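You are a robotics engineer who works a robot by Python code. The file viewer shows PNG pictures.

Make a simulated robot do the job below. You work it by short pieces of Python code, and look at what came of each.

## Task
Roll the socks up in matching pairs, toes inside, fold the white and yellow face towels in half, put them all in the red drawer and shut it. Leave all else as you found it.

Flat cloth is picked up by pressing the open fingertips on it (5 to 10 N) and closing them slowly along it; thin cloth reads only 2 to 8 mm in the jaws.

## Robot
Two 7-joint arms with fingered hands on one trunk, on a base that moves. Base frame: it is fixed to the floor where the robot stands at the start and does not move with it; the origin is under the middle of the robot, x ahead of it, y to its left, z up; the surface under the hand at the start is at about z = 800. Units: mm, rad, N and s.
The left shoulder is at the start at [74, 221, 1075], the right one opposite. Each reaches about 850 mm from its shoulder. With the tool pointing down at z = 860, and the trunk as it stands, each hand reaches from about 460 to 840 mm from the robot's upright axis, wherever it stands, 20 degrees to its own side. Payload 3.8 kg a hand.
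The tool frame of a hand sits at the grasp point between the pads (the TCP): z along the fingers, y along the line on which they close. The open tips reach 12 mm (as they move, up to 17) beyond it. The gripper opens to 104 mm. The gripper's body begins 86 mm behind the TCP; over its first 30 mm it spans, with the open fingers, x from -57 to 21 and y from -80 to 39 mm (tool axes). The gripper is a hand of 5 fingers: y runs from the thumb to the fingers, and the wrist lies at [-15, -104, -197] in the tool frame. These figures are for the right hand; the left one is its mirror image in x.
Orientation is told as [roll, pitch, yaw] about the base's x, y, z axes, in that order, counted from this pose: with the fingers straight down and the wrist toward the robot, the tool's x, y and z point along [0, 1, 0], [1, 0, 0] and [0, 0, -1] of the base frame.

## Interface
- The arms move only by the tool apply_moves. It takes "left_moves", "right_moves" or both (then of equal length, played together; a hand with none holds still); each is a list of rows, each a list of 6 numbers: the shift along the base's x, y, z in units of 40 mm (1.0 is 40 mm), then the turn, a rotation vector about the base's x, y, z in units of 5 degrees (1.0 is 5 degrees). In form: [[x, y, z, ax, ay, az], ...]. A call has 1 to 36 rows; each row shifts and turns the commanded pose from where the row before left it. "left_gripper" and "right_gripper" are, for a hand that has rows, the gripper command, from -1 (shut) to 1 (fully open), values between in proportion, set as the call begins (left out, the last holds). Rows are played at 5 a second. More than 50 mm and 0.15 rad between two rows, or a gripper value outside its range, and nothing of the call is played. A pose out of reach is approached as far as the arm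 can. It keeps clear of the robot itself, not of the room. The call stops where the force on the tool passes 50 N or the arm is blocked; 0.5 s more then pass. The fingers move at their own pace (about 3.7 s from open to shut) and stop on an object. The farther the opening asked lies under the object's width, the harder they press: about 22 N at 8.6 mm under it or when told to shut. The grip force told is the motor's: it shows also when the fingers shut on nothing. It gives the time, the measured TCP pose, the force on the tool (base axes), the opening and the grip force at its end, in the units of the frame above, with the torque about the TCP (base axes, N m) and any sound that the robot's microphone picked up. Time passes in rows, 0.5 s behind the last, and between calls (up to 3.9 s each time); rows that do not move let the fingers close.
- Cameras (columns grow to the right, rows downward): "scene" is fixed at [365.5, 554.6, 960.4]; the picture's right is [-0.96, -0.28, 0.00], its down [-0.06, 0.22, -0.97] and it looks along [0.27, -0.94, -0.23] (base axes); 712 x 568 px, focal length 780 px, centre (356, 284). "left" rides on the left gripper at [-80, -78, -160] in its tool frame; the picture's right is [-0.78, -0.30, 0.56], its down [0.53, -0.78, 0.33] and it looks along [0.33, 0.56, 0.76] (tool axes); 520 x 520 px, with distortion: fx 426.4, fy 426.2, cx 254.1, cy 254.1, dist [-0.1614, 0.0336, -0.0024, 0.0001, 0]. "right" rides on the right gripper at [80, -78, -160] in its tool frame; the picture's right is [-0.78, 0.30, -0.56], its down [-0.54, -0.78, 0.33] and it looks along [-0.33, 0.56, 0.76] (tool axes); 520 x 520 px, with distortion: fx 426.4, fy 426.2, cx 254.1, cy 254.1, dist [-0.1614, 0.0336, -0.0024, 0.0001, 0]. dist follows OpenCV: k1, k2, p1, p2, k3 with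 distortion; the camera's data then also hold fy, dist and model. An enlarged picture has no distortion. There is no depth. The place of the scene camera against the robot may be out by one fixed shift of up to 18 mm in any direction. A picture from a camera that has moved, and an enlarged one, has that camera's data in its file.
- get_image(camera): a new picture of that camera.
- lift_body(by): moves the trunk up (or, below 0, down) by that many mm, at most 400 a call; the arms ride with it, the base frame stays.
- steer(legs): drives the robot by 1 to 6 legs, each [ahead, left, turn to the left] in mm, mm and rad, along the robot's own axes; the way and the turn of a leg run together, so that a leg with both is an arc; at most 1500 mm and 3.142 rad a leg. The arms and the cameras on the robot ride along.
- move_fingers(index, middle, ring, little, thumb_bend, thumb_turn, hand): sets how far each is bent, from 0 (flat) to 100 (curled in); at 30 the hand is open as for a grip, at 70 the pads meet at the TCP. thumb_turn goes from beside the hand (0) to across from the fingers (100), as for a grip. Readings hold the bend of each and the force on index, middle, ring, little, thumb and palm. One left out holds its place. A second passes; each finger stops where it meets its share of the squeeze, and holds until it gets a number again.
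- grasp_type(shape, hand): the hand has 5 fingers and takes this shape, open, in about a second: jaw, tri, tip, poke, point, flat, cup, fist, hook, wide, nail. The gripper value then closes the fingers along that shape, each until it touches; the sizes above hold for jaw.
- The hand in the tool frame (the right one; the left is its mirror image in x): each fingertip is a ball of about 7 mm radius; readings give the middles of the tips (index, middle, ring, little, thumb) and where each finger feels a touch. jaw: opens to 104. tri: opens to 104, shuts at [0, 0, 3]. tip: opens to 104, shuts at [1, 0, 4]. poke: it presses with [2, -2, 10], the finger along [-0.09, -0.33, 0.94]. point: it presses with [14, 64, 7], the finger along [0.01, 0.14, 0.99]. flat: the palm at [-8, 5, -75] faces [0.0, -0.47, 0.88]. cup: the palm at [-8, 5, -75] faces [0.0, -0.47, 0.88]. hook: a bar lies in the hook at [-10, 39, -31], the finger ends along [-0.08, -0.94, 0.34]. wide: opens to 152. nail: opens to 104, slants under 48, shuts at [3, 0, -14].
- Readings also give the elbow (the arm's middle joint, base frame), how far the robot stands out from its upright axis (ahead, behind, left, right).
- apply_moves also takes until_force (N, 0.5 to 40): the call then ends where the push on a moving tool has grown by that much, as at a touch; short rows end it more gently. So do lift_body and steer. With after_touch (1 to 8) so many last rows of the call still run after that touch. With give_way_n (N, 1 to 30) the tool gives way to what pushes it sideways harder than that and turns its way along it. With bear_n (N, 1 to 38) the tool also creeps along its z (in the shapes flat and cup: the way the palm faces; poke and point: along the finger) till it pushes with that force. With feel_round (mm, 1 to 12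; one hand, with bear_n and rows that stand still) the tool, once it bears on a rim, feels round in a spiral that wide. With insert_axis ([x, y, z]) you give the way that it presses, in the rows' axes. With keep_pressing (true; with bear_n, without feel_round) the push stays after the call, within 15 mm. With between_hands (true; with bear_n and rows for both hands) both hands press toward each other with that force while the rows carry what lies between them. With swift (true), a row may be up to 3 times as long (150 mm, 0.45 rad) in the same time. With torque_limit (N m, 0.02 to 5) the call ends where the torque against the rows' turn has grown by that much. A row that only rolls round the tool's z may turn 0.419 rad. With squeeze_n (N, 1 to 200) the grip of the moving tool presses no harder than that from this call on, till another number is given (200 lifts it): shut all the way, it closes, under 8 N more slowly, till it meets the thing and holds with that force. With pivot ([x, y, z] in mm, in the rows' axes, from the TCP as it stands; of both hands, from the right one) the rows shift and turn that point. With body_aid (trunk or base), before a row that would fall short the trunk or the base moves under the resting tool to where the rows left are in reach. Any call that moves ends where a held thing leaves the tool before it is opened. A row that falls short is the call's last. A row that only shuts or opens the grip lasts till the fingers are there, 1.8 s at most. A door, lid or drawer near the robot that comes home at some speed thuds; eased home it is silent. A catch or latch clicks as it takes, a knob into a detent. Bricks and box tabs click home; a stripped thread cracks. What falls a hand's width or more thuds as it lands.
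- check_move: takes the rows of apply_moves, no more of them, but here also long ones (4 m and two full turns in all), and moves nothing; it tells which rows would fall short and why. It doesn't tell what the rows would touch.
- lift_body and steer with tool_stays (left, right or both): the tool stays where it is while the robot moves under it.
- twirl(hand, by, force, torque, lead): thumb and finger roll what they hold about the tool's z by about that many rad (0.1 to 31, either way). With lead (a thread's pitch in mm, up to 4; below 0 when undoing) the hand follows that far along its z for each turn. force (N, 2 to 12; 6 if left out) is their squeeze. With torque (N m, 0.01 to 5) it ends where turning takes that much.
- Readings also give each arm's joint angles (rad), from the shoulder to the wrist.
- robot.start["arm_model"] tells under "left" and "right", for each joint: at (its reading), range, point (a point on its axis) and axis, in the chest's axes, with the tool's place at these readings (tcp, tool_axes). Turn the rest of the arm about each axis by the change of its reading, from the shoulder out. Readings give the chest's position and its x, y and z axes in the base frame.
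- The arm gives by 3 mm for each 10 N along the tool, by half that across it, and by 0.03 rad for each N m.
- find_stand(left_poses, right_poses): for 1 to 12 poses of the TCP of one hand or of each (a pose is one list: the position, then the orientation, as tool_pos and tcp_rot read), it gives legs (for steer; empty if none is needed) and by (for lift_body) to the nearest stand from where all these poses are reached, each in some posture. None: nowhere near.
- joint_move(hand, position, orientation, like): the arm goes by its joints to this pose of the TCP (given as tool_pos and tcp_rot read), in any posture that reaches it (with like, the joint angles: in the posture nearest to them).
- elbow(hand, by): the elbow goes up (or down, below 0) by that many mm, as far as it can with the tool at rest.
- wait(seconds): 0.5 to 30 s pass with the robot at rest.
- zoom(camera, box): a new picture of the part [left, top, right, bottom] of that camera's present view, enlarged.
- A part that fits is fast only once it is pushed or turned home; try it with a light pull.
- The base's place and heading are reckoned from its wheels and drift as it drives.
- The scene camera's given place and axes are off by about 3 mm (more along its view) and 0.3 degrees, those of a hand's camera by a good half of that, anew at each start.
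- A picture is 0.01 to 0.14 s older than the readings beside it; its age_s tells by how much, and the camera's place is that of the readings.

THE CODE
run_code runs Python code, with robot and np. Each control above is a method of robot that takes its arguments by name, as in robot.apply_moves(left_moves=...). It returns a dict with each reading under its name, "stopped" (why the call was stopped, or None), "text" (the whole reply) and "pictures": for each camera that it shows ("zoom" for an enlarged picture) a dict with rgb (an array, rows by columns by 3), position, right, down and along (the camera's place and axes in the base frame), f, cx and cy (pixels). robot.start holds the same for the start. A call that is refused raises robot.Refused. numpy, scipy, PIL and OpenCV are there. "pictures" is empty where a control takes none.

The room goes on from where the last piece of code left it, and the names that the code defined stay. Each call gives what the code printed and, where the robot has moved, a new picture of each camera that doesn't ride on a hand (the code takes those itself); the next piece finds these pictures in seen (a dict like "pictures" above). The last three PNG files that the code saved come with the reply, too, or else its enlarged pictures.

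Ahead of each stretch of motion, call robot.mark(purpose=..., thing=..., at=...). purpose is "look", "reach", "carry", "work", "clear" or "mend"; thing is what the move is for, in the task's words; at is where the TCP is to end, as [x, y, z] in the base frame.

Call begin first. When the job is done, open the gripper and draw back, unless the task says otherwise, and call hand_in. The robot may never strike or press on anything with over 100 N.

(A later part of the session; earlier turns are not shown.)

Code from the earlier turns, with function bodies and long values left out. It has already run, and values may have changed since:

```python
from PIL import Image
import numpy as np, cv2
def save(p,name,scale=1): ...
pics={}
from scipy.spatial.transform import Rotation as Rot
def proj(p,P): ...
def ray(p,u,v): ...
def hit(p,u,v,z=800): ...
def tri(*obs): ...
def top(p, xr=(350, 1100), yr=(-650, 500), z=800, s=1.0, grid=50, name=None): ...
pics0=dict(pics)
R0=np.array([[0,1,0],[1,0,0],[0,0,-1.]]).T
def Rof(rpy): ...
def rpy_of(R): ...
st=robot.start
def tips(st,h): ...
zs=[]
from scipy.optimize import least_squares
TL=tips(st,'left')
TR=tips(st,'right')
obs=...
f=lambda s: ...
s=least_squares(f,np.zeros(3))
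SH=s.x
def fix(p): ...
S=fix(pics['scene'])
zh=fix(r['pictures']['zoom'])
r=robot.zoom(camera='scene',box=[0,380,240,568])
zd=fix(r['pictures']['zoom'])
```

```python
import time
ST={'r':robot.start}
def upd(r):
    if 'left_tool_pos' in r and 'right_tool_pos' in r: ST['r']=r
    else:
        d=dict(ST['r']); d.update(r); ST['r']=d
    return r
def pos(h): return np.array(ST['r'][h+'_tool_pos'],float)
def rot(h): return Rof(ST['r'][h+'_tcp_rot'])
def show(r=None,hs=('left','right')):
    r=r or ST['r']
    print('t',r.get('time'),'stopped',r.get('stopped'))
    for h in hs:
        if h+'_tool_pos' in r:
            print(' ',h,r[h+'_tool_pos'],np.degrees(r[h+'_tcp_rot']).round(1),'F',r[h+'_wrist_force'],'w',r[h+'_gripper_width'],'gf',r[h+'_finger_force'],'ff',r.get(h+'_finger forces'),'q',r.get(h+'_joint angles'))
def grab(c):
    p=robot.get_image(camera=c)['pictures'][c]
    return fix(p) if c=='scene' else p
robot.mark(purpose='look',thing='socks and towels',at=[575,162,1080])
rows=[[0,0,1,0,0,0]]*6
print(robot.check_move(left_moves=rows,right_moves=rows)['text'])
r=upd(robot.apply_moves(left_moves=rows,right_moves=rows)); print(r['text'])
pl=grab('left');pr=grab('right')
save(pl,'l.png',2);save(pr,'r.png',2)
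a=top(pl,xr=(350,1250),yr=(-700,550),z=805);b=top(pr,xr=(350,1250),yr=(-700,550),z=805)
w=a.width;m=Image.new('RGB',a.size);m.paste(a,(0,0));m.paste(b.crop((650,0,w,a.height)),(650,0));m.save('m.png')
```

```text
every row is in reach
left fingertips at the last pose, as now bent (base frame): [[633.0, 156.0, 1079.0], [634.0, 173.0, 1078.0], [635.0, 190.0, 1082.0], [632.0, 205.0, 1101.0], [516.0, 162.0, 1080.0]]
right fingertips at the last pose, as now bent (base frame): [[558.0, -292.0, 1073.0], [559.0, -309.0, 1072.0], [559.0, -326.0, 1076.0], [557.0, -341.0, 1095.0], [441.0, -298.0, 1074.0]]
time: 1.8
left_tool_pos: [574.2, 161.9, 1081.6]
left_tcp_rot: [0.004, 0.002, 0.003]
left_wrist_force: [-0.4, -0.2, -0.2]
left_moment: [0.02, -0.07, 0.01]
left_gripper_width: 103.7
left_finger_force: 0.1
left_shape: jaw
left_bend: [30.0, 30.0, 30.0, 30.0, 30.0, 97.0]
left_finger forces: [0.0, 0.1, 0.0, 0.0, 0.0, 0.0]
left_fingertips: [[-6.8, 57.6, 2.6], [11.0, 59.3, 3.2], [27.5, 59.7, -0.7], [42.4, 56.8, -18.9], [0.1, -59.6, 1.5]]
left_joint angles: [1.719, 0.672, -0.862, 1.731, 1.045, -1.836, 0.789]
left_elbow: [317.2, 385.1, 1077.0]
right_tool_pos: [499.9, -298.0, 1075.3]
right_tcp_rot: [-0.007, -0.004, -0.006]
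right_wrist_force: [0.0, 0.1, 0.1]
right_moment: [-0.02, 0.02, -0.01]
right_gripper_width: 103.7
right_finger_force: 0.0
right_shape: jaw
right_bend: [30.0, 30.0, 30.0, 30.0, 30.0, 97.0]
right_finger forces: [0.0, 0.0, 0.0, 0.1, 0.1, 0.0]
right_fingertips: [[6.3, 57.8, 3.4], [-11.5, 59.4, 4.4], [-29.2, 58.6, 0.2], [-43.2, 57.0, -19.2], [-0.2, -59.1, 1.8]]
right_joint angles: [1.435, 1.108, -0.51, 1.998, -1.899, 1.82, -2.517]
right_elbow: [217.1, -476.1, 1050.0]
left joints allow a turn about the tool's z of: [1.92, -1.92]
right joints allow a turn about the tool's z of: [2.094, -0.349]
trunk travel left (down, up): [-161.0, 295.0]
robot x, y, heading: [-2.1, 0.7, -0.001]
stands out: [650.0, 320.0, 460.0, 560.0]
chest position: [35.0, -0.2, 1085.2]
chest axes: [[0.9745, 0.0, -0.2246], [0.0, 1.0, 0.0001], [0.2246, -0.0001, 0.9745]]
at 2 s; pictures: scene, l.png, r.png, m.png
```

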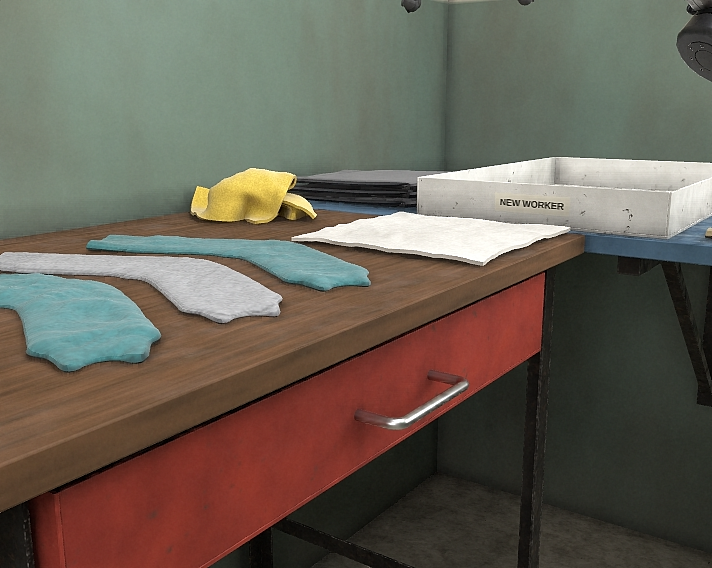

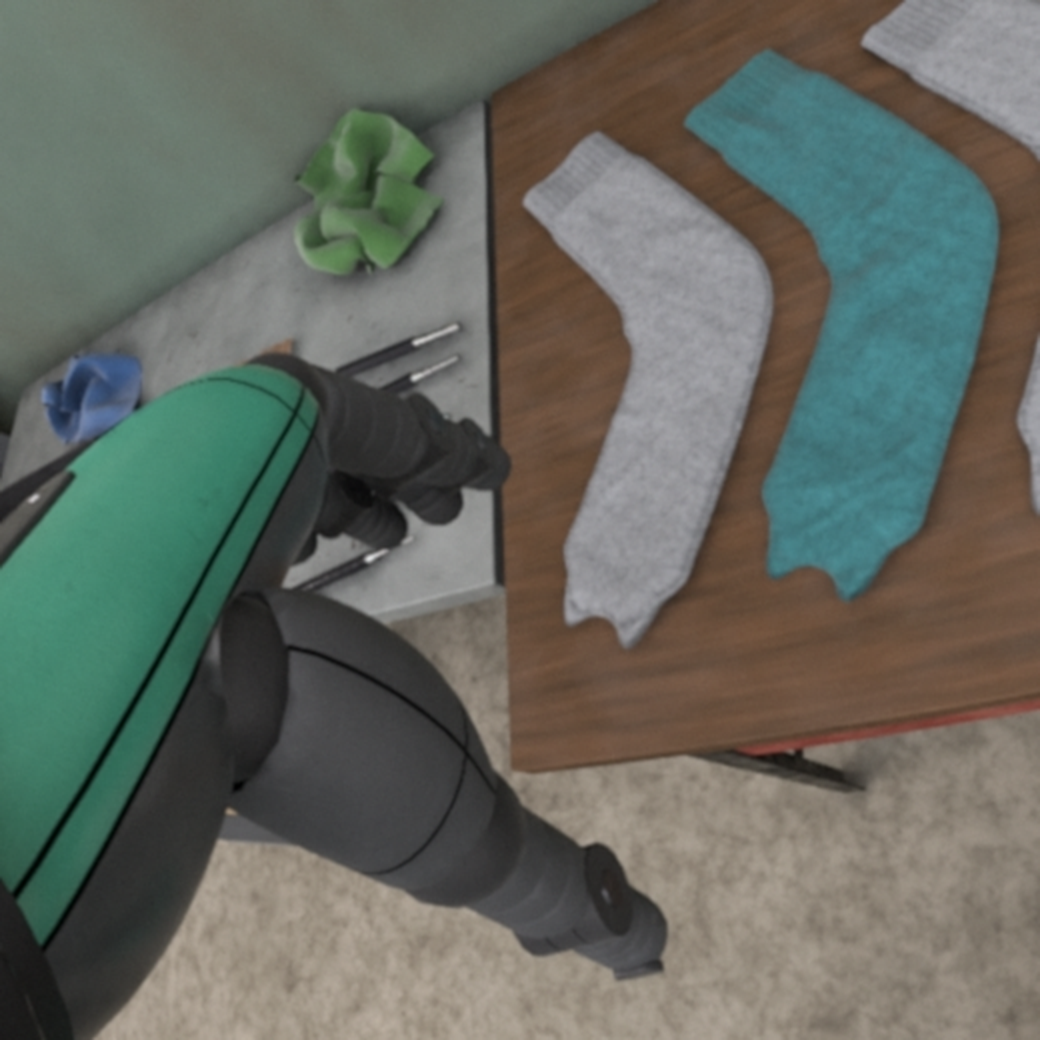

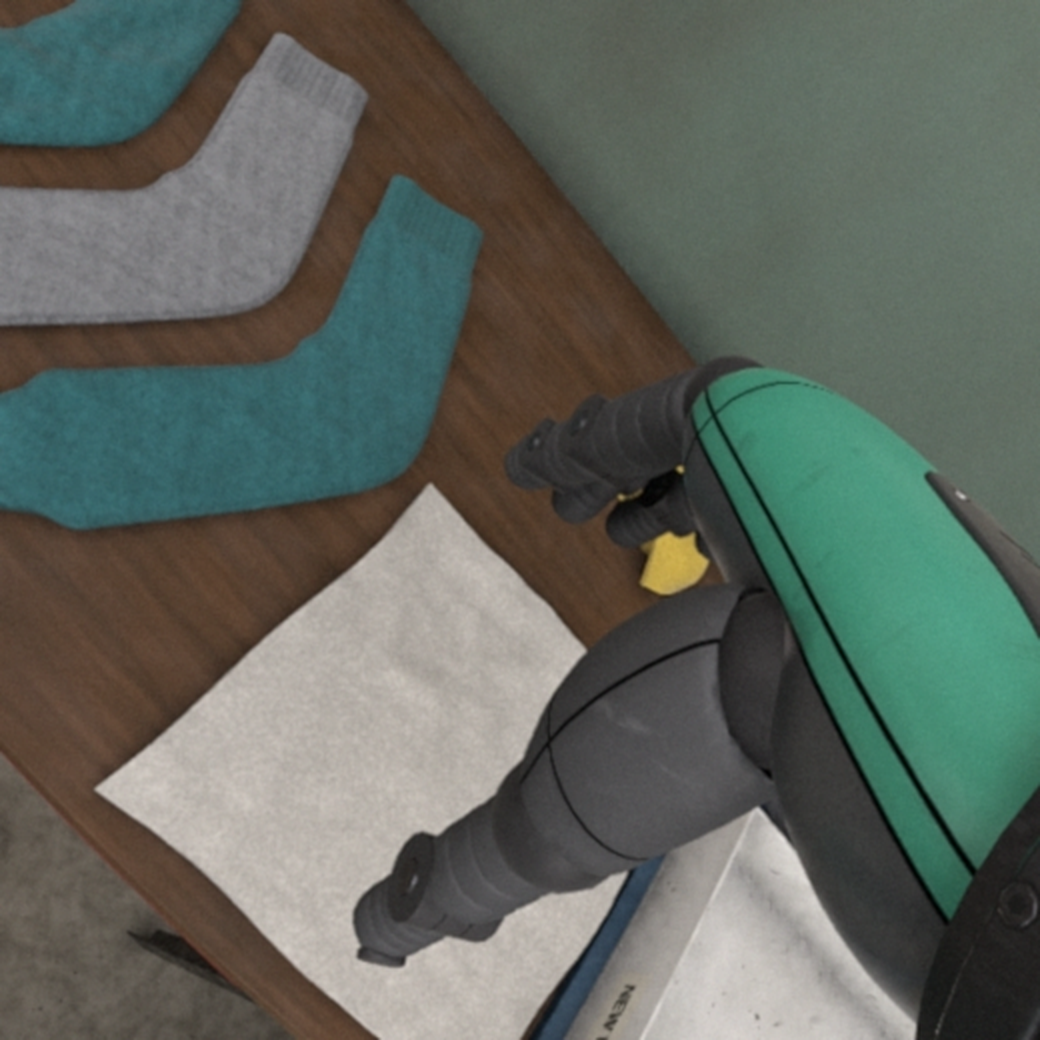

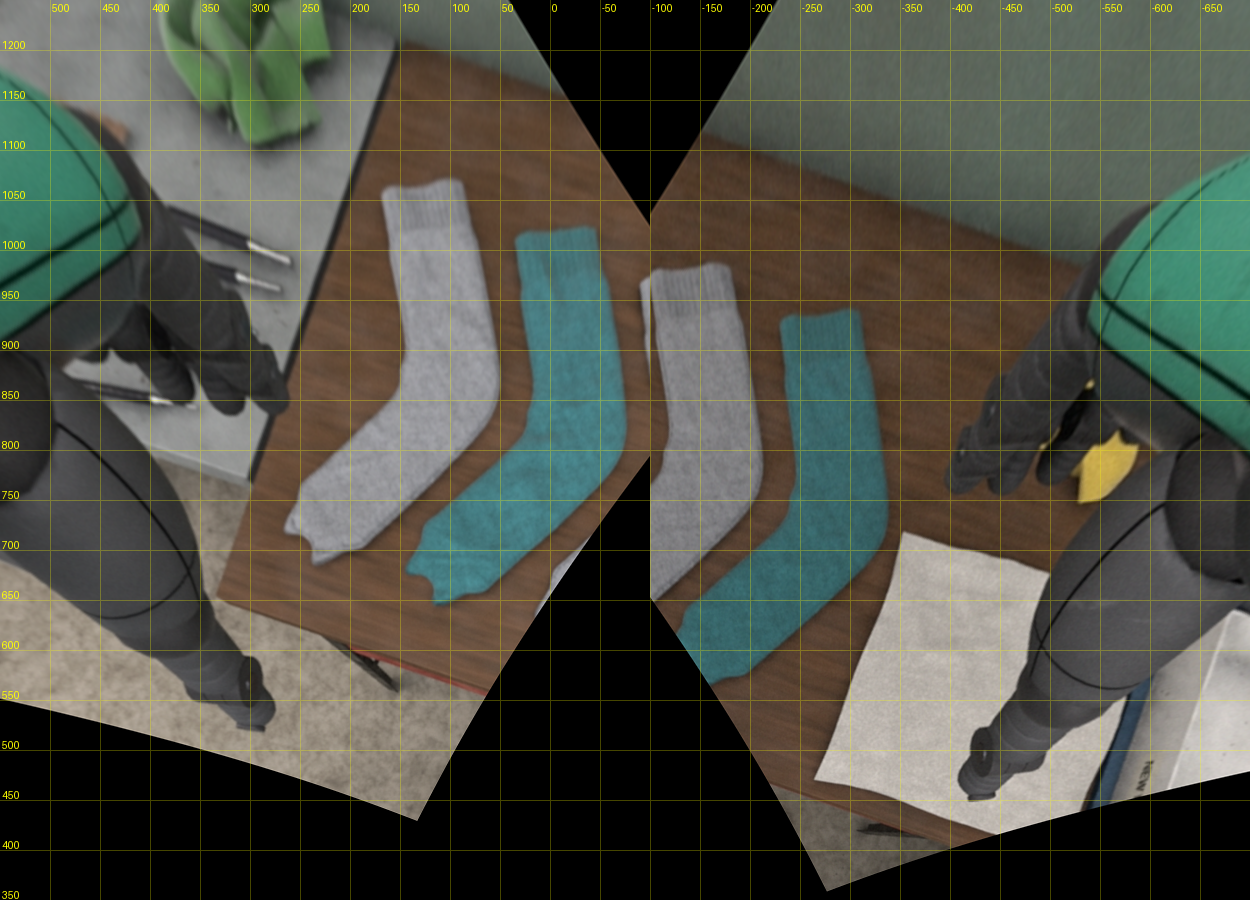

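```python
AM=robot.start['arm_model']
def chest(r=None):
    r=r or ST['r']; return np.array(r['chest position'],float),np.array(r['chest axes'],float).T
def fk_c(h,q):
    m=AM[h];R=np.eye(3);t=np.zeros(3);pts=[];axs=[]
    for i in range(7):
        p=np.array(m['point'][i]);a=np.array(m['axis'][i]);a=a/np.linalg.norm(a)
        pts.append(R@p+t);axs.append(R@a)
        Ri=Rot.from_rotvec(a*(q[i]-m['at'][i])).as_matrix()
        t=R@(p-Ri@p)+t;R=R@Ri
    return R@np.array(m['tcp'])+t,R@np.array(m['tool_axes']).T,np.array(pts),np.array(axs)
def fk(h,q,ch=None):
    c,C=ch or chest();p,R,pts,axs=fk_c(h,q);return C@p+c,C@R,pts@C.T+c,axs@C.T
for h in ['left','right']:
    p,R,pts,axs=fk(h,ST['r'][h+'_joint angles']);print(p.round(1),rpy_of(R).round(3));print(pts.round(0));print('flange axis in tool',(R.T@axs[6]).round(3),'wrist',(R.T@(pts[5]-p)).round(0))
S1=grab('scene')
top(pl,xr=(600,1120),yr=(-130,320),z=806,s=2,name='a.png');top(pr,xr=(520,1040),yr=(-400,50),z=806,s=2,name='b.png');top(S1,xr=(520,1040),yr=(-400,200),z=806,s=2,name='c.png')
pl1,pr1=pl,pr
def on_plane(p,u,v,n,d):
    r=ray(p,u,v);o=np.asarray(p['position']);return o+r*(d-n@o)/(n@r)
A0=np.radians(-18.2);U=np.array([np.cos(A0),np.sin(A0),0]);V=np.array([-np.sin(A0),np.cos(A0),0])
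def uv(P): P=np.asarray(P);return np.array([P@U,P@V,P[2]]).round(1)
for uu in [520,530]:
  print([uv(on_plane(zh,a/1.5,b/1.5,U,uu)) for a,b in [(848,100),(833,405),(108,660),(393,503)]],uv(on_plane(zd,262/1.5,513/1.5,U,uu)))
```

```text
[ 574.2  161.9 1081.6] [0.005 0.004 0.005]
[[  74.  152. 1076.]
 [  74.  221. 1077.]
 [ 142.  275. 1071.]
 [ 317.  385. 1077.]
 [ 383.  328. 1142.]
 [ 470.  176. 1279.]
 [ 503.  176. 1235.]]
flange axis in tool [ 0.    -0.602 -0.799] wrist [  15. -104. -197.]
[ 499.5 -297.9 1075.7] [-0.007 -0.004 -0.005]
[[  74. -152. 1076.]
 [  74. -221. 1076.]
 [ 110. -300. 1063.]
 [ 217. -476. 1050.]
 [ 287. -438. 1124.]
 [ 394. -311. 1273.]
 [ 428. -311. 1229.]]
flange axis in tool [-0.     0.602  0.799] wrist [ -15. -104. -197.]
[array([ 520. , -267.8,  764.9]), array([ 520. , -269.7,  665.4]), array([520. , 141.3, 720.3]), array([520. ,  20.2, 718.6])] [520.  416.6 772.2]
[array([ 530. , -294.8,  758.8]), array([ 530. , -296.7,  656.3]), array([530. , 126.5, 712.9]), array([530. ,   1.8, 711.1])] [530.  410.1 766.3]
at 2 s; pictures: a.png, b.png, c.png
```

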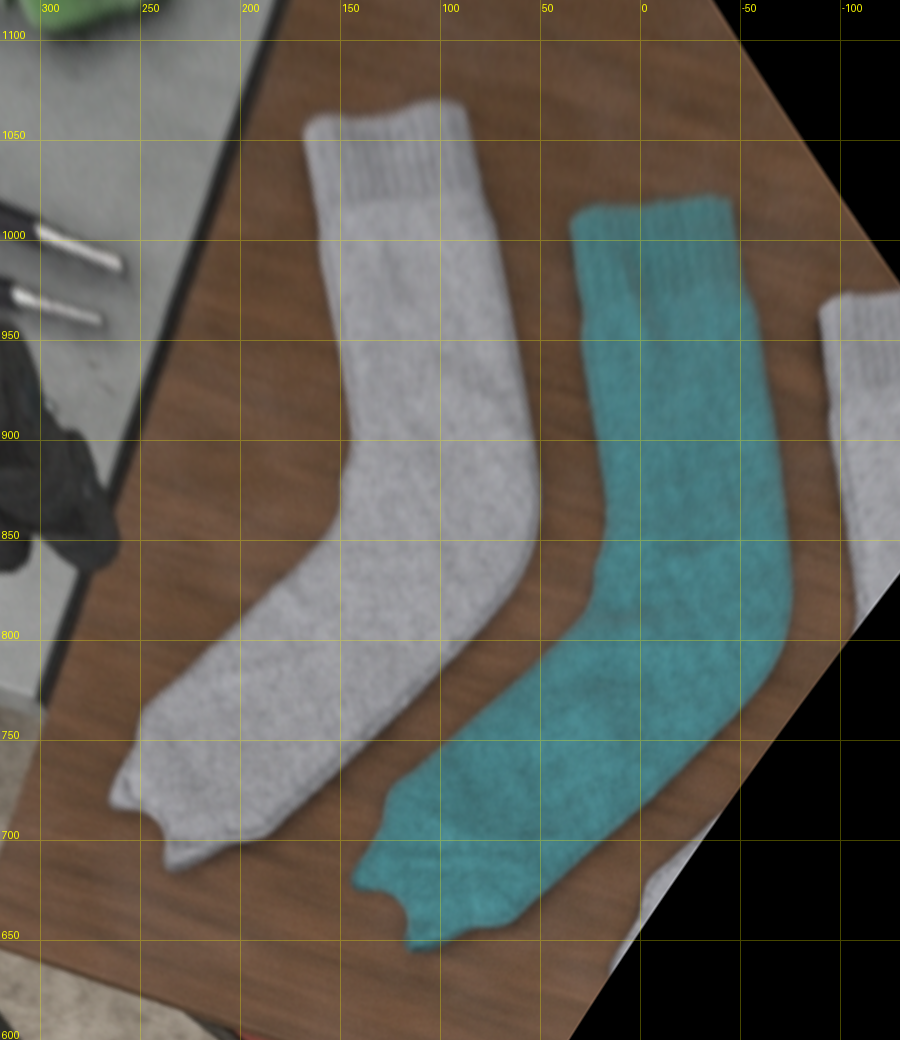

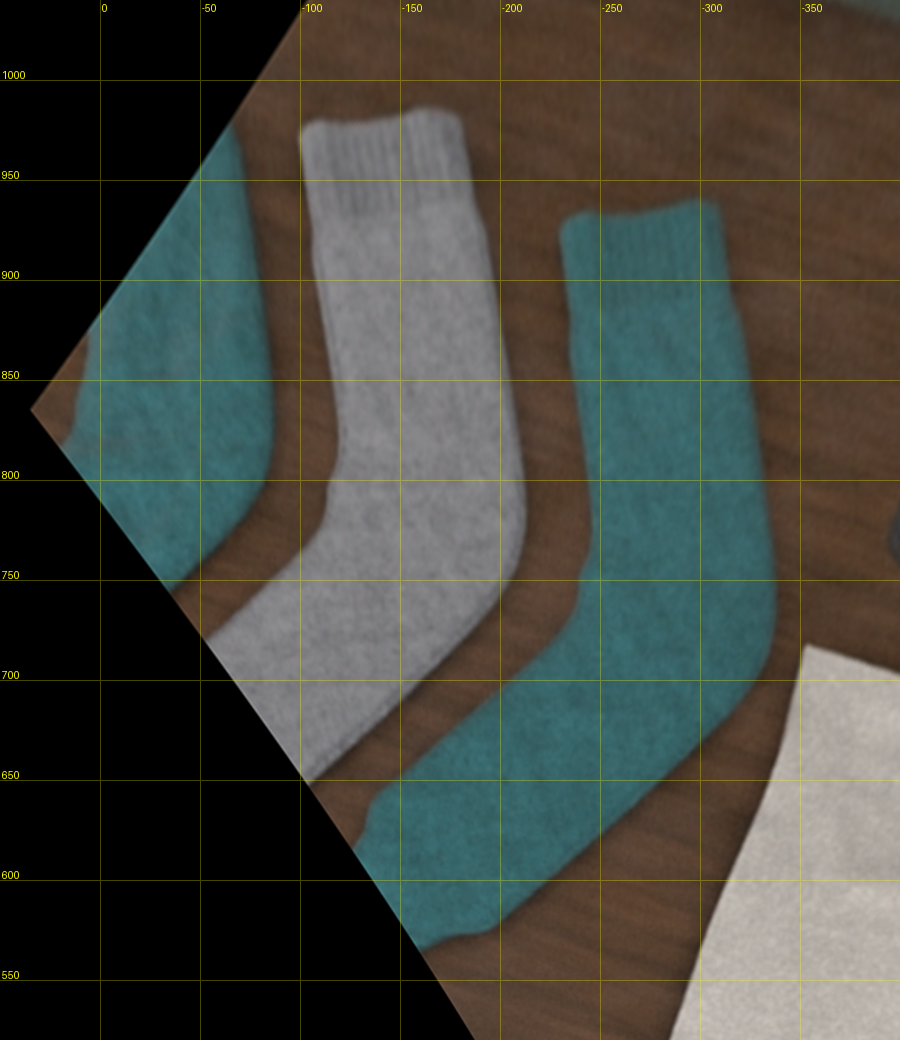

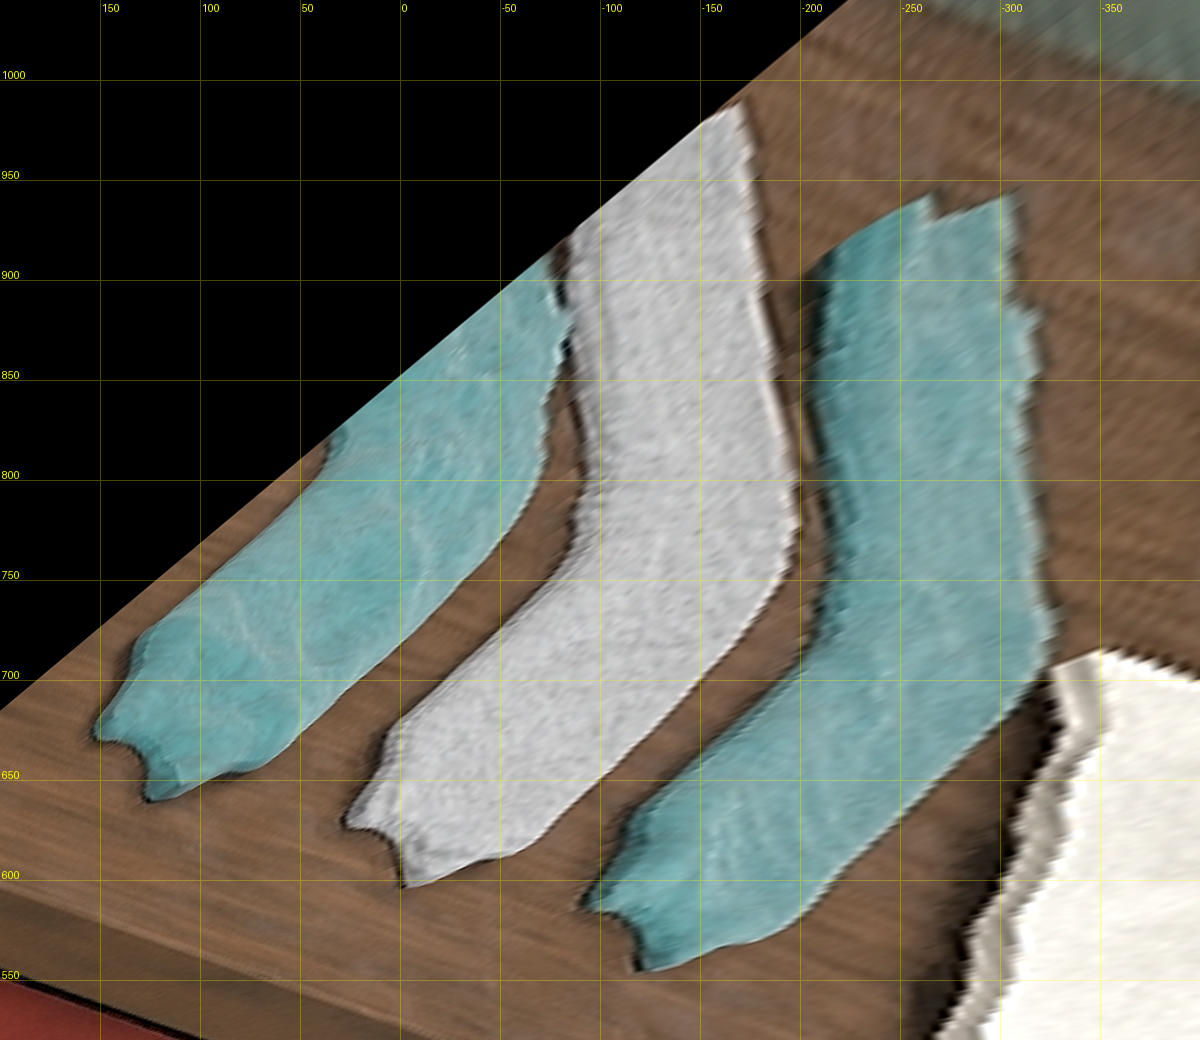

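```python
d2r=np.pi/180
def P6(p,yaw,pitch=0,roll=0): return [float(p[0]),float(p[1]),float(p[2]),roll*d2r,pitch*d2r,yaw*d2r]
Lp=[P6((705,82,815),-47),P6((621,-178,815),-47),P6((747,203,815),-47),P6((662,-52,815),-47)]
Rp=[P6((960,-13,815),5),P6((876,-273,815),5),P6((1005,120,815),5),P6((920,-135,815),5)]
up=lambda L:[[a[0],a[1],920]+a[3:] for a in L]
for sl in [slice(0,2),slice(2,4),slice(0,4)]:
    r=robot.find_stand(left_poses=Lp[sl]+up(Lp[sl]),right_poses=Rp[sl]+up(Rp[sl]));print(r['text'] if r else r)
def ik(h,p,R,q0,ch=None,w=0.02):
    rg=np.array(AM[h]['range']);lo=rg[:,0]+0.03;hi=rg[:,1]-0.03
    q0=np.clip(q0,lo+1e-3,hi-1e-3)
    def f(q):
        a,b,_,_=fk(h,q,ch);return np.concatenate([(a-p)/10,Rot.from_matrix(b@R.T).as_rotvec()*20,w*(q-q0)])
    s=least_squares(f,q0,bounds=(lo,hi));e=s.fun
    return s.x,np.linalg.norm(e[:3])*10,np.degrees(np.linalg.norm(e[3:6])/20)
print(ST['r']['text'][-400:])
```

```text
legs: [[300.0, 75.0, 0.0]]
by: 0.0
legs: [[300.0, 150.0, 0.0], [0.0, 0.0, 0.262]]
by: 0.0
legs: [[300.0, 150.0, 0.0]]
by: 0.0
 [217.1, -476.1, 1050.0]
left joints allow a turn about the tool's z of: [1.92, -1.92]
right joints allow a turn about the tool's z of: [2.094, -0.349]
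trunk travel left (down, up): [-161.0, 295.0]
robot x, y, heading: [-2.1, 0.7, -0.001]
stands out: [650.0, 320.0, 460.0, 560.0]
chest position: [35.0, -0.2, 1085.2]
chest axes: [[0.9745, 0.0, -0.2246], [0.0, 1.0, 0.0001], [0.2246, -0.0001, 0.9745]]
at 2 s; pictures: scene
```

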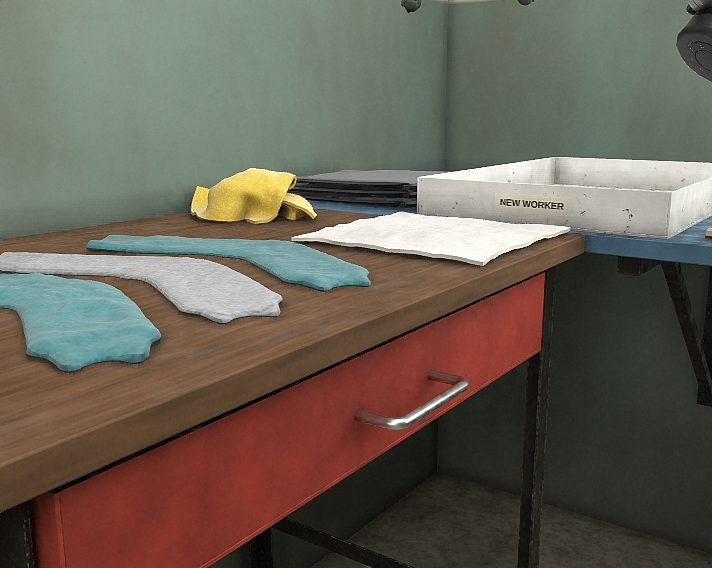

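```python
c0,C0=chest();c0=c0-np.array([-2.1,0.7,0])
def ch_at(u,v,hd=-18.2,dz=0):
    Rz=Rot.from_euler('z',hd*d2r).as_matrix();return U*u+V*v+Rz@c0+[0,0,dz],Rz@C0
qL=np.array(robot.start['left_joint angles']);qR=np.array(robot.start['right_joint angles'])
for u in [150,180,210]:
  for v in [240,300,360,420]:
    ch=ch_at(u,v);o=[]
    for h,L,q0 in [('left',Lp,qL),('right',Rp,qR)]:
        for a in L:
            q,e,er=ik(h,np.array(a[:3]),Rof(a[3:]),q0,ch);o.append('%3.0f/%.2f'%(e+er*3,q[3]))
    print(u,v,o)
print(uv(hit(pics0['left'],815/2,778/2,0)),uv(hit(pl1,860/2,787/2,0)),uv(hit(pics0['right'],180/2,958/2,0)),uv(hit(pr1,130/2,935/2,0)))
print(robot.check_move(left_moves=[[6.5,0,-6.5,0,0,0]])['text'])
print(robot.check_move(left_moves=[[7.5,0,-6.5,0,0,0]])['text'])
print(robot.check_move(left_moves=[[8.5,0,-6.5,0,0,0]])['text'])
print(robot.check_move(left_moves=[[10,0,-6.5,0,0,0]])['text'])
```

```text
150 240 ['  0/2.13', '  0/1.44', '  0/2.17', '  0/1.87', ' 19/0.33', ' 36/0.98', ' 79/0.29', ' 10/0.73']
150 300 ['  0/2.04', '  0/1.17', '  0/2.17', '  0/1.70', '  9/0.53', ' 52/1.02', ' 50/0.19', ' 18/0.86']
150 360 ['  0/1.92', ' 35/1.06', '  0/2.13', '  0/1.50', ' 10/0.71', ' 69/1.05', ' 26/0.27', ' 30/0.95']
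150 420 ['  0/1.77', ' 92/1.07', '  0/2.05', '  0/1.23', ' 17/0.85', ' 88/1.04', ' 12/0.45', ' 44/1.01']
180 240 ['  0/2.24', '  0/1.55', '  0/2.28', '  0/1.97', '  0/0.55', ' 22/1.11', ' 54/0.33', '  0/0.94']
180 300 ['  0/2.15', '  0/1.28', '  0/2.28', '  0/1.80', '  0/0.80', ' 39/1.15', ' 23/0.19', '  2/1.00']
180 360 ['  0/2.02', ' 30/1.14', '  0/2.24', '  0/1.60', '  0/0.92', ' 57/1.17', '  0/0.34', ' 15/1.08']
180 420 ['  0/1.87', ' 86/1.14', '  0/2.15', '  0/1.34', '  0/0.98', ' 76/1.16', '  0/0.72', ' 31/1.14']
210 240 ['  0/2.34', '  0/1.64', '  0/2.39', '  0/2.06', '  0/0.89', ' 10/1.23', ' 30/0.38', '  0/1.16']
210 300 ['  0/2.25', '  0/1.38', '  0/2.39', '  0/1.89', '  0/1.06', ' 27/1.27', '  0/0.39', '  0/1.21']
210 360 ['  0/2.12', ' 27/1.22', '  0/2.34', '  0/1.69', '  0/1.15', ' 46/1.29', '  0/0.81', '  2/1.22']
210 420 ['  0/1.96', ' 83/1.21', '  0/2.25', '  0/1.44', '  0/1.20', ' 66/1.28', '  0/1.00', ' 19/1.27']
[547.3 486.1   0. ] [548.  484.4   0. ] [ 546.6 -334.3    0. ] [ 542.3 -328.8    0. ]
left hand would fall short: row 1 (row 1: the arm is stretched; short by 49.0 mm and 0.0 rad; the last pose is in reach with the trunk moved by -100.0 mm; with body_aid the robot looks for a place from which the rows are in reach)
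left fingertips at the last pose, as now bent (base frame): [[893.0, 156.0, 819.0], [894.0, 173.0, 818.0], [895.0, 190.0, 822.0], [892.0, 205.0, 841.0], [776.0, 162.0, 820.0]]
left hand would fall short: row 1 (row 1: the arm is stretched; short by 98.0 mm and 0.0 rad; no clear posture reaches the last pose from here; it does with the base 100.0 mm ahead and 0.0 to the left and the trunk moved by -150.0; with body_aid the robot looks for a place from which the rows are in reach)
left fingertips at the last pose, as now bent (base frame): [[933.0, 156.0, 819.0], [934.0, 173.0, 818.0], [935.0, 190.0, 822.0], [932.0, 205.0, 841.0], [816.0, 162.0, 820.0]]
left hand would fall short: row 1 (row 1: the arm is stretched; short by 146.0 mm and 0.0 rad; no clear posture reaches the last pose from here; it does with the base 200.0 mm ahead and 0.0 to the left; with body_aid the robot looks for a place from which the rows are in reach)
left fingertips at the last pose, as now bent (base frame): [[973.0, 156.0, 819.0], [974.0, 173.0, 818.0], [975.0, 190.0, 822.0], [972.0, 205.0, 841.0], [856.0, 162.0, 820.0]]
left hand would fall short: row 1 (row 1: the arm is stretched; short by 212.0 mm and 0.0 rad; no clear posture reaches the last pose from here; it does with the base 200.0 mm ahead and 0.0 to the left and the trunk moved by -150.0; with body_aid the robot looks for a place from which the rows are in reach)
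left fingertips at the last pose, as now bent (base frame): [[1033.0, 156.0, 819.0], [1034.0, 173.0, 818.0], [1035.0, 190.0, 822.0], [1032.0, 205.0, 841.0], [916.0, 162.0, 820.0]]
at 2 s; pictures: scene
```

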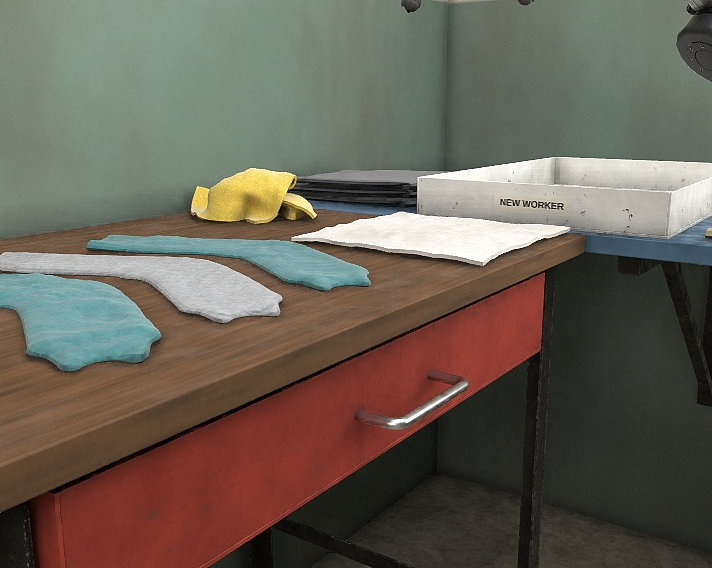

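```python
for u in [170,190,210]:
  for v in [240,300,360,420]:
    ch=ch_at(u,v);o=[]
    for h,L,q0 in [('left',Lp,qL),('right',Rp,qL)]:
        for a in L:
            q,e,er=ik(h,np.array(a[:3]),Rof(a[3:]),q0,ch);o.append('%3.0f/%.2f'%(e+er*3,q[3]))
    print(u,v,o)
def RY(yaw,lean=0,side=0):
    # lean>0: top of the hand goes forward ; side>0: top goes to the right
    return Rot.from_euler('z',yaw*d2r).as_matrix()@Rot.from_euler('y',lean*d2r).as_matrix()@Rot.from_euler('x',side*d2r).as_matrix()@R0
print(RY(0,30).round(2),RY(0,0,30).round(2))
for dz in [0,100]:
 for h,v in [('left',0),('left',100),('right',300),('right',400)]:
  ch=ch_at(190,v,dz=dz)
  for p,yaw in [((630,-15,825),-47),((770,-150,830),-20),((950,-140,840),5)]:
    o=[];q=qL
    for lean in [-45,0,20,35,50,65]:
        q,e,er=ik(h,np.array(p),RY(yaw,lean),q,ch);o.append('%3.0f'%(e+er*3))
    print(dz,h,v,p,o,q.round(2))
```

```text
170 240 ['  0/2.20', '  0/1.51', '  0/2.24', '  0/1.94', '  0/0.30', '  0/0.86', ' 62/0.31', '  0/0.84']
170 300 ['  0/2.11', '  0/1.24', '  0/2.24', '  0/1.77', '  0/0.69', '  0/0.77', ' 32/0.19', '  0/0.90']
170 360 ['  0/1.99', ' 31/1.11', '  0/2.20', '  0/1.56', '  0/0.83', '  0/0.57', '  7/0.19', '  0/0.89']
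170 420 ['  0/1.84', ' 88/1.11', '  0/2.12', '  0/1.31', '  0/0.89', '  8/0.19', '  0/0.59', '  0/0.83']
190 240 ['  0/2.27', '  0/1.58', '  0/2.32', '  0/2.00', '  0/0.69', '  0/1.04', ' 46/0.34', '  0/1.02']
190 300 ['  0/2.18', '  0/1.32', '  0/2.32', '  0/1.83', '  0/0.90', '  0/0.96', ' 14/0.21', '  0/1.06']
190 360 ['  0/2.06', ' 29/1.17', '  0/2.27', '  0/1.63', '  0/1.01', '  0/0.82', '  0/0.56', '  0/1.06']
190 420 ['  0/1.90', ' 85/1.16', '  0/2.19', '  0/1.38', '  0/1.06', '  0/0.54', '  0/0.83', '  0/1.01']
210 240 ['  0/2.34', '  0/1.64', '  0/2.39', '  0/2.06', '  0/0.89', '  0/1.18', ' 30/0.38', '  0/1.16']
210 300 ['  0/2.25', '  0/1.38', '  0/2.39', '  0/1.89', '  0/1.06', '  0/1.11', '  0/0.38', '  0/1.21']
210 360 ['  0/2.12', ' 27/1.22', '  0/2.34', '  0/1.69', '  0/1.15', '  0/0.99', '  0/0.81', '  0/1.20']
210 420 ['  0/1.96', ' 83/1.21', '  0/2.25', '  0/1.44', '  0/1.20', '  0/0.79', '  0/1.00', '  0/1.15']
[[ 0.    0.87 -0.5 ]
 [ 1.    0.    0.  ]
 [ 0.   -0.5  -0.87]] [[ 0.    1.    0.  ]
 [ 0.87  0.    0.5 ]
 [ 0.5   0.   -0.87]]
0 left 0 (630, -15, 825) ['  2', '  0', '  0', '  0', '  0', '  6'] [-1.12  2.54  1.08  1.62  1.94 -1.64  0.4 ]
0 left 0 (770, -150, 830) ['  0', '  0', '  0', '  0', '  0', ' 35'] [ 1.67 -0.07 -1.24  0.19  1.32 -1.89  0.25]
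0 left 0 (950, -140, 840) ['  0', '  0', ' 23', ' 68', '114', '159'] [ 1.67  0.08 -0.55  0.19  0.76 -1.6   0.54]
0 left 100 (630, -15, 825) [' 15', '  0', '  0', '  0', '  0', '  0'] [ 1.55  0.38 -1.46  1.44  1.61 -1.98  0.6 ]
0 left 100 (770, -150, 830) ['  0', '  0', '  0', '  0', ' 10', ' 57'] [ 1.65 -0.23 -0.96  0.19  1.09 -1.85  0.4 ]
0 left 100 (950, -140, 840) ['  0', '  0', ' 37', ' 78', '120', '162'] [ 1.66 -0.05 -0.49  0.19  0.73 -1.56  0.68]
0 right 300 (630, -15, 825) ['  0', '  0', ' 35', ' 87', '138', '187'] [ 0.28 -0.37  0.04  2.12 -0.13 -1.98  0.46]
0 right 300 (770, -150, 830) ['  0', '  0', '  0', '  0', '  0', ' 26'] [ 1.67  0.09 -1.19  0.19  1.23 -1.93  0.13]
0 right 300 (950, -140, 840) ['  0', '  0', ' 34', ' 82', '131', '180'] [ 1.74 -0.06 -1.23  0.19  1.09 -1.55 -0.18]
0 right 400 (630, -15, 825) ['  6', ' 10', '  0', '  0', '  0', '  0'] [ 1.03  0.91 -0.76  1.67  1.59 -1.98  1.18]
0 right 400 (770, -150, 830) ['  0', '  0', '  0', '  0', '  0', ' 33'] [ 1.67  0.25 -1.23  0.19  1.22 -1.91 -0.04]
0 right 400 (950, -140, 840) ['  0', '  0', ' 32', ' 78', '125', '172'] [ 1.75  0.06 -1.32  0.19  1.13 -1.55 -0.32]
100 left 0 (630, -15, 825) ['  0', '  0', '  0', '  0', '  0', '  0'] [ 1.19  0.56 -1.22  1.46  1.23 -1.98  0.35]
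100 left 0 (770, -150, 830) ['  0', '  0', '  0', '  0', '  0', ' 50'] [ 1.53 -0.07 -1.34  0.19  1.37 -1.7   0.24]
100 left 0 (950, -140, 840) ['  0', '  0', ' 33', ' 77', '122', '168'] [ 1.53  0.07 -0.51  0.19  0.69 -1.44  0.52]
100 left 100 (630, -15, 825) ['  0', '  0', '  0', '  0', '  0', '  0'] [ 1.36  0.32 -1.46  1.3   1.41 -1.87  0.5 ]
100 left 100 (770, -150, 830) ['  0', '  0', '  0', '  0', ' 22', ' 70'] [ 1.52 -0.21 -1.22  0.19  1.28 -1.64  0.39]
100 left 100 (950, -140, 840) ['  0', '  0', ' 47', ' 87', '129', '172'] [ 1.52 -0.07 -0.35  0.19  0.55 -1.41  0.64]
100 right 300 (630, -15, 825) ['  0', '  0', '  0', '  0', '  0', '  0'] [ 0.78  0.5  -0.62  1.57  1.17 -1.98  1.18]
100 right 300 (770, -150, 830) ['  0', '  0', '  0', '  0', '  0', ' 41'] [ 1.51  0.09 -1.15  0.19  1.18 -1.74  0.12]
100 right 300 (950, -140, 840) ['  0', '  0', ' 44', ' 91', '139', '188'] [ 1.59 -0.06 -1.09  0.19  0.93 -1.4  -0.17]
100 right 400 (630, -15, 825) ['  0', '  0', '  0', '  0', '  0', '  0'] [ 0.89  0.84 -0.81  1.54  1.43 -1.82  1.03]
100 right 400 (770, -150, 830) ['  0', '  0', '  0', '  0', '  0', ' 48'] [ 1.52  0.24 -1.23  0.19  1.22 -1.72 -0.03]
100 right 400 (950, -140, 840) ['  0', '  0', ' 42', ' 87', '133', '180'] [ 1.59  0.06 -1.11  0.19  0.91 -1.4  -0.31]
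at 2 s; pictures: none, as the robot has not moved
```

```python
def ch_xy(x,y,hd=0,dz=0):
    Rz=Rot.from_euler('z',hd*d2r).as_matrix();return np.array([x,y,0.])+Rz@c0+[0,0,dz],Rz@C0
for x,y in [(240,150),(260,150),(260,190),(280,150),(280,190),(260,230)]:
    ch=ch_xy(x,y);o=[]
    for h,L,q0 in [('left',Lp,qL),('right',Rp,qL)]:
        for a in L:
            q,e,er=ik(h,np.array(a[:3]),Rof(a[3:]),q0,ch);o.append('%3.0f/%.2f'%(e+er*3,q[3]))
    print(x,y,uv([x,y,0]),o)
r=robot.zoom(camera='left',box=[60,360,200,470]);save(r['pictures']['zoom'],'a.png')
r=robot.zoom(camera='scene',box=[170,150,340,240]);save(r['pictures']['zoom'],'b.png',1.5);zy0=fix(r['pictures']['zoom'])
r=robot.zoom(camera='scene',box=[0,250,200,390]);save(r['pictures']['zoom'],'c.png',1.5)
```

```text
240 150 [181.1 217.5   0. ] ['  0/1.98', '  0/1.32', '  0/2.00', '  0/1.74', '  0/1.19', '  0/1.39', '  0/0.54', '  0/1.40']
260 150 [200.1 223.7   0. ] ['  0/2.05', '  0/1.37', '  0/2.08', '  0/1.80', '  0/1.32', '  0/1.49', '  0/0.80', '  0/1.51']
260 190 [187.6 261.7   0. ] ['  0/1.95', ' 36/1.35', '  0/2.04', '  0/1.65', '  0/1.33', '  0/1.38', '  0/0.90', '  0/1.46']
280 150 [219.1 229.9   0. ] ['  0/2.11', '  2/1.43', '  0/2.16', '  0/1.85', '  0/1.43', '  0/1.58', '  0/0.98', '  0/1.61']
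280 190 [206.6 267.9   0. ] ['  0/2.02', ' 38/1.40', '  0/2.11', '  0/1.70', '  0/1.44', '  0/1.48', '  0/1.06', '  0/1.56']
260 230 [175.2 299.7   0. ] ['  0/1.84', ' 74/1.33', '  0/1.98', '  0/1.48', '  0/1.31', '  0/1.25', '  0/0.97', '  0/1.40']
at 2 s; pictures: a.png, b.png, c.png
```

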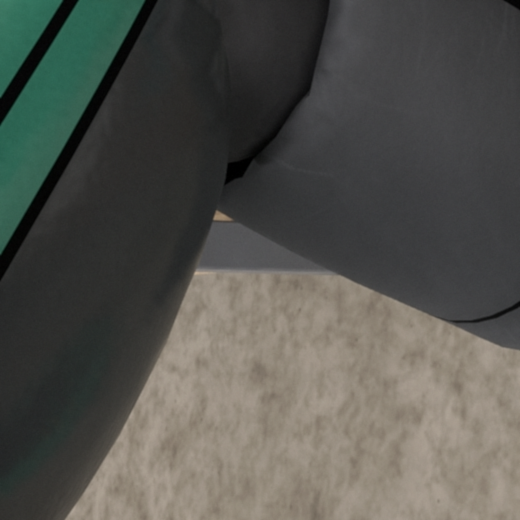

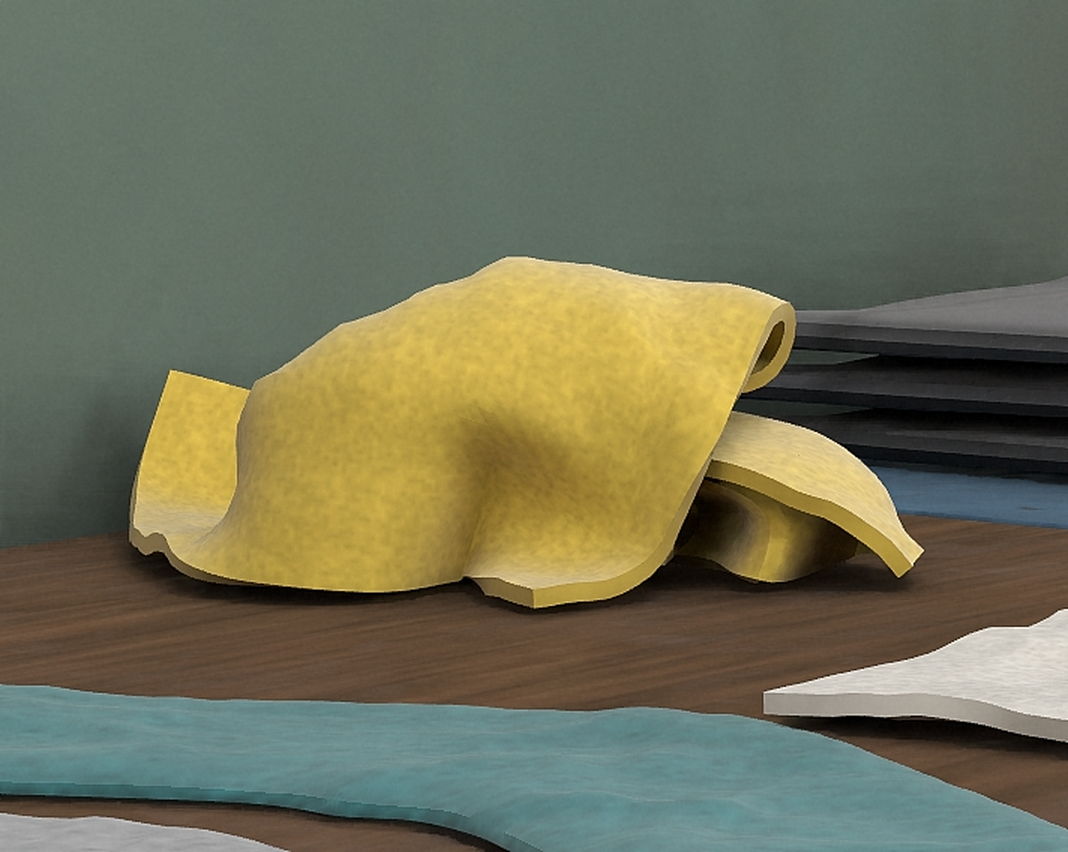

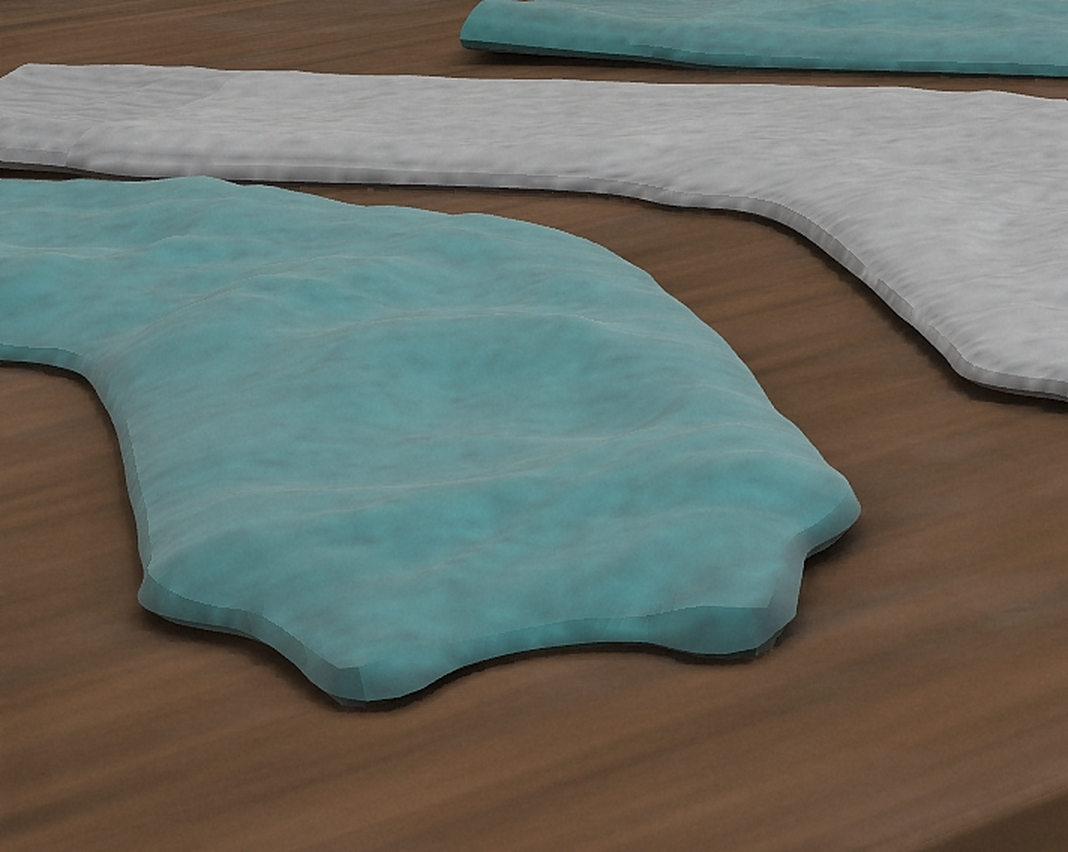

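```python
def seg_n(p0,R0_,p1,R1,step,deg):
    return max(1,int(np.ceil(np.linalg.norm(p1-p0)/step-1e-6)),int(np.ceil(np.degrees(Rot.from_matrix(R1@R0_.T).magnitude())/deg-1e-6)))
def rows_from(poses,p,R):
    rows=[]
    for p1,R1 in poses:
        rows.append([float(x) for x in np.concatenate([(p1-p)/40,Rot.from_matrix(R1@R.T).as_rotvec()/(5*d2r)])]);p,R=p1,R1
    return rows
def plan(way,step=35,deg=7,start=None):
    # way: dict hand-> list of (p,R) ; equal length
    hs=list(way);cur={h:(pos(h),rot(h)) for h in hs}
    if start: cur.update(start)
    first=dict(cur);out={h:[] for h in hs}
    n=len(way[hs[0]]);steps=step if isinstance(step,(list,tuple)) else [step]*n
    for i in range(n):
        tg={h:(np.array(way[h][i][0],float) if way[h][i][0] is not None else cur[h][0],way[h][i][1] if way[h][i][1] is not None else cur[h][1]) for h in hs}
        k=max(seg_n(*cur[h],*tg[h],steps[i],deg) for h in hs)
        for h in hs:
            p0,Ra=cur[h];p1,Rb=tg[h];rv=Rot.from_matrix(Rb@Ra.T).as_rotvec()
            out[h]+=[(p0+(p1-p0)*j/k,Rot.from_rotvec(rv*j/k).as_matrix()@Ra) for j in range(1,k+1)]
            cur[h]=tg[h]
    return {h+'_moves':rows_from(out[h],*first[h]) for h in hs}
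def mv(L=None,R=None,step=35,deg=7,gl=None,gr=None,hold=0,check=True,dry=False,quiet=False,start=None,**kw):
    way={}
    if L is not None: way['left']=L
    if R is not None: way['right']=R
    a=plan(way,step,deg,start)
    for k in a: a[k]+=[[0.]*6]*hold
    n=len(next(iter(a.values())))
    if check or dry:
        t=robot.check_move(**{k:v[:36] for k,v in a.items()})['text']
        if dry: print(n,'rows',t.split('\n')[0] if 'every row' in t else t);return
        if 'every row is in reach' not in t: raise RuntimeError(t)
    if gl is not None: kw['left_gripper']=gl
    if gr is not None: kw['right_gripper']=gr
    for i in range(0,n,36):
        r=upd(robot.apply_moves(**{k:v[i:i+36] for k,v in a.items()},**kw))
        if r['stopped']: break
    if not quiet: show(r,list(way))
    return r
def G(w): return float(np.clip(w/52-1,-1,1))
tgt=np.array([935-255,-29-135,1000.])
q,e,er=ik('right',tgt,RY(6),qL);print(q.round(2),e,er)
robot.mark(purpose='reach',thing='left teal sock',at=[935,-29,1000])
r=upd(robot.joint_move(hand='right',position=tgt.tolist(),orientation=[0,0,6*d2r],like=q.tolist()));show(r)
```

```text
[ 1.54  0.49 -0.78  1.36  0.83 -1.58  0.45] 0.0002326397936252961 8.774871630041707e-05
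t 6.8 stopped None
  left [575.0, 162.2, 1081.3] [0.2 0.1 0.1] F [0.1, 0.0, -0.3] w 103.7 gf 0.1 ff [0.0, 0.0, 0.0, 0.0, 0.0, 0.0] q [1.719, 0.672, -0.859, 1.731, 1.044, -1.836, 0.787]
  right [680.5, -164.2, 999.2] [ 0.  -0.2  6.1] F [-0.1, 0.1, -0.1] w 103.7 gf 0.1 ff [0.0, 0.0, 0.0, 0.0, 0.0, 0.0] q [1.564, 0.513, -0.826, 1.37, 0.866, -1.553, 0.473]
at 7 s; pictures: scene
```

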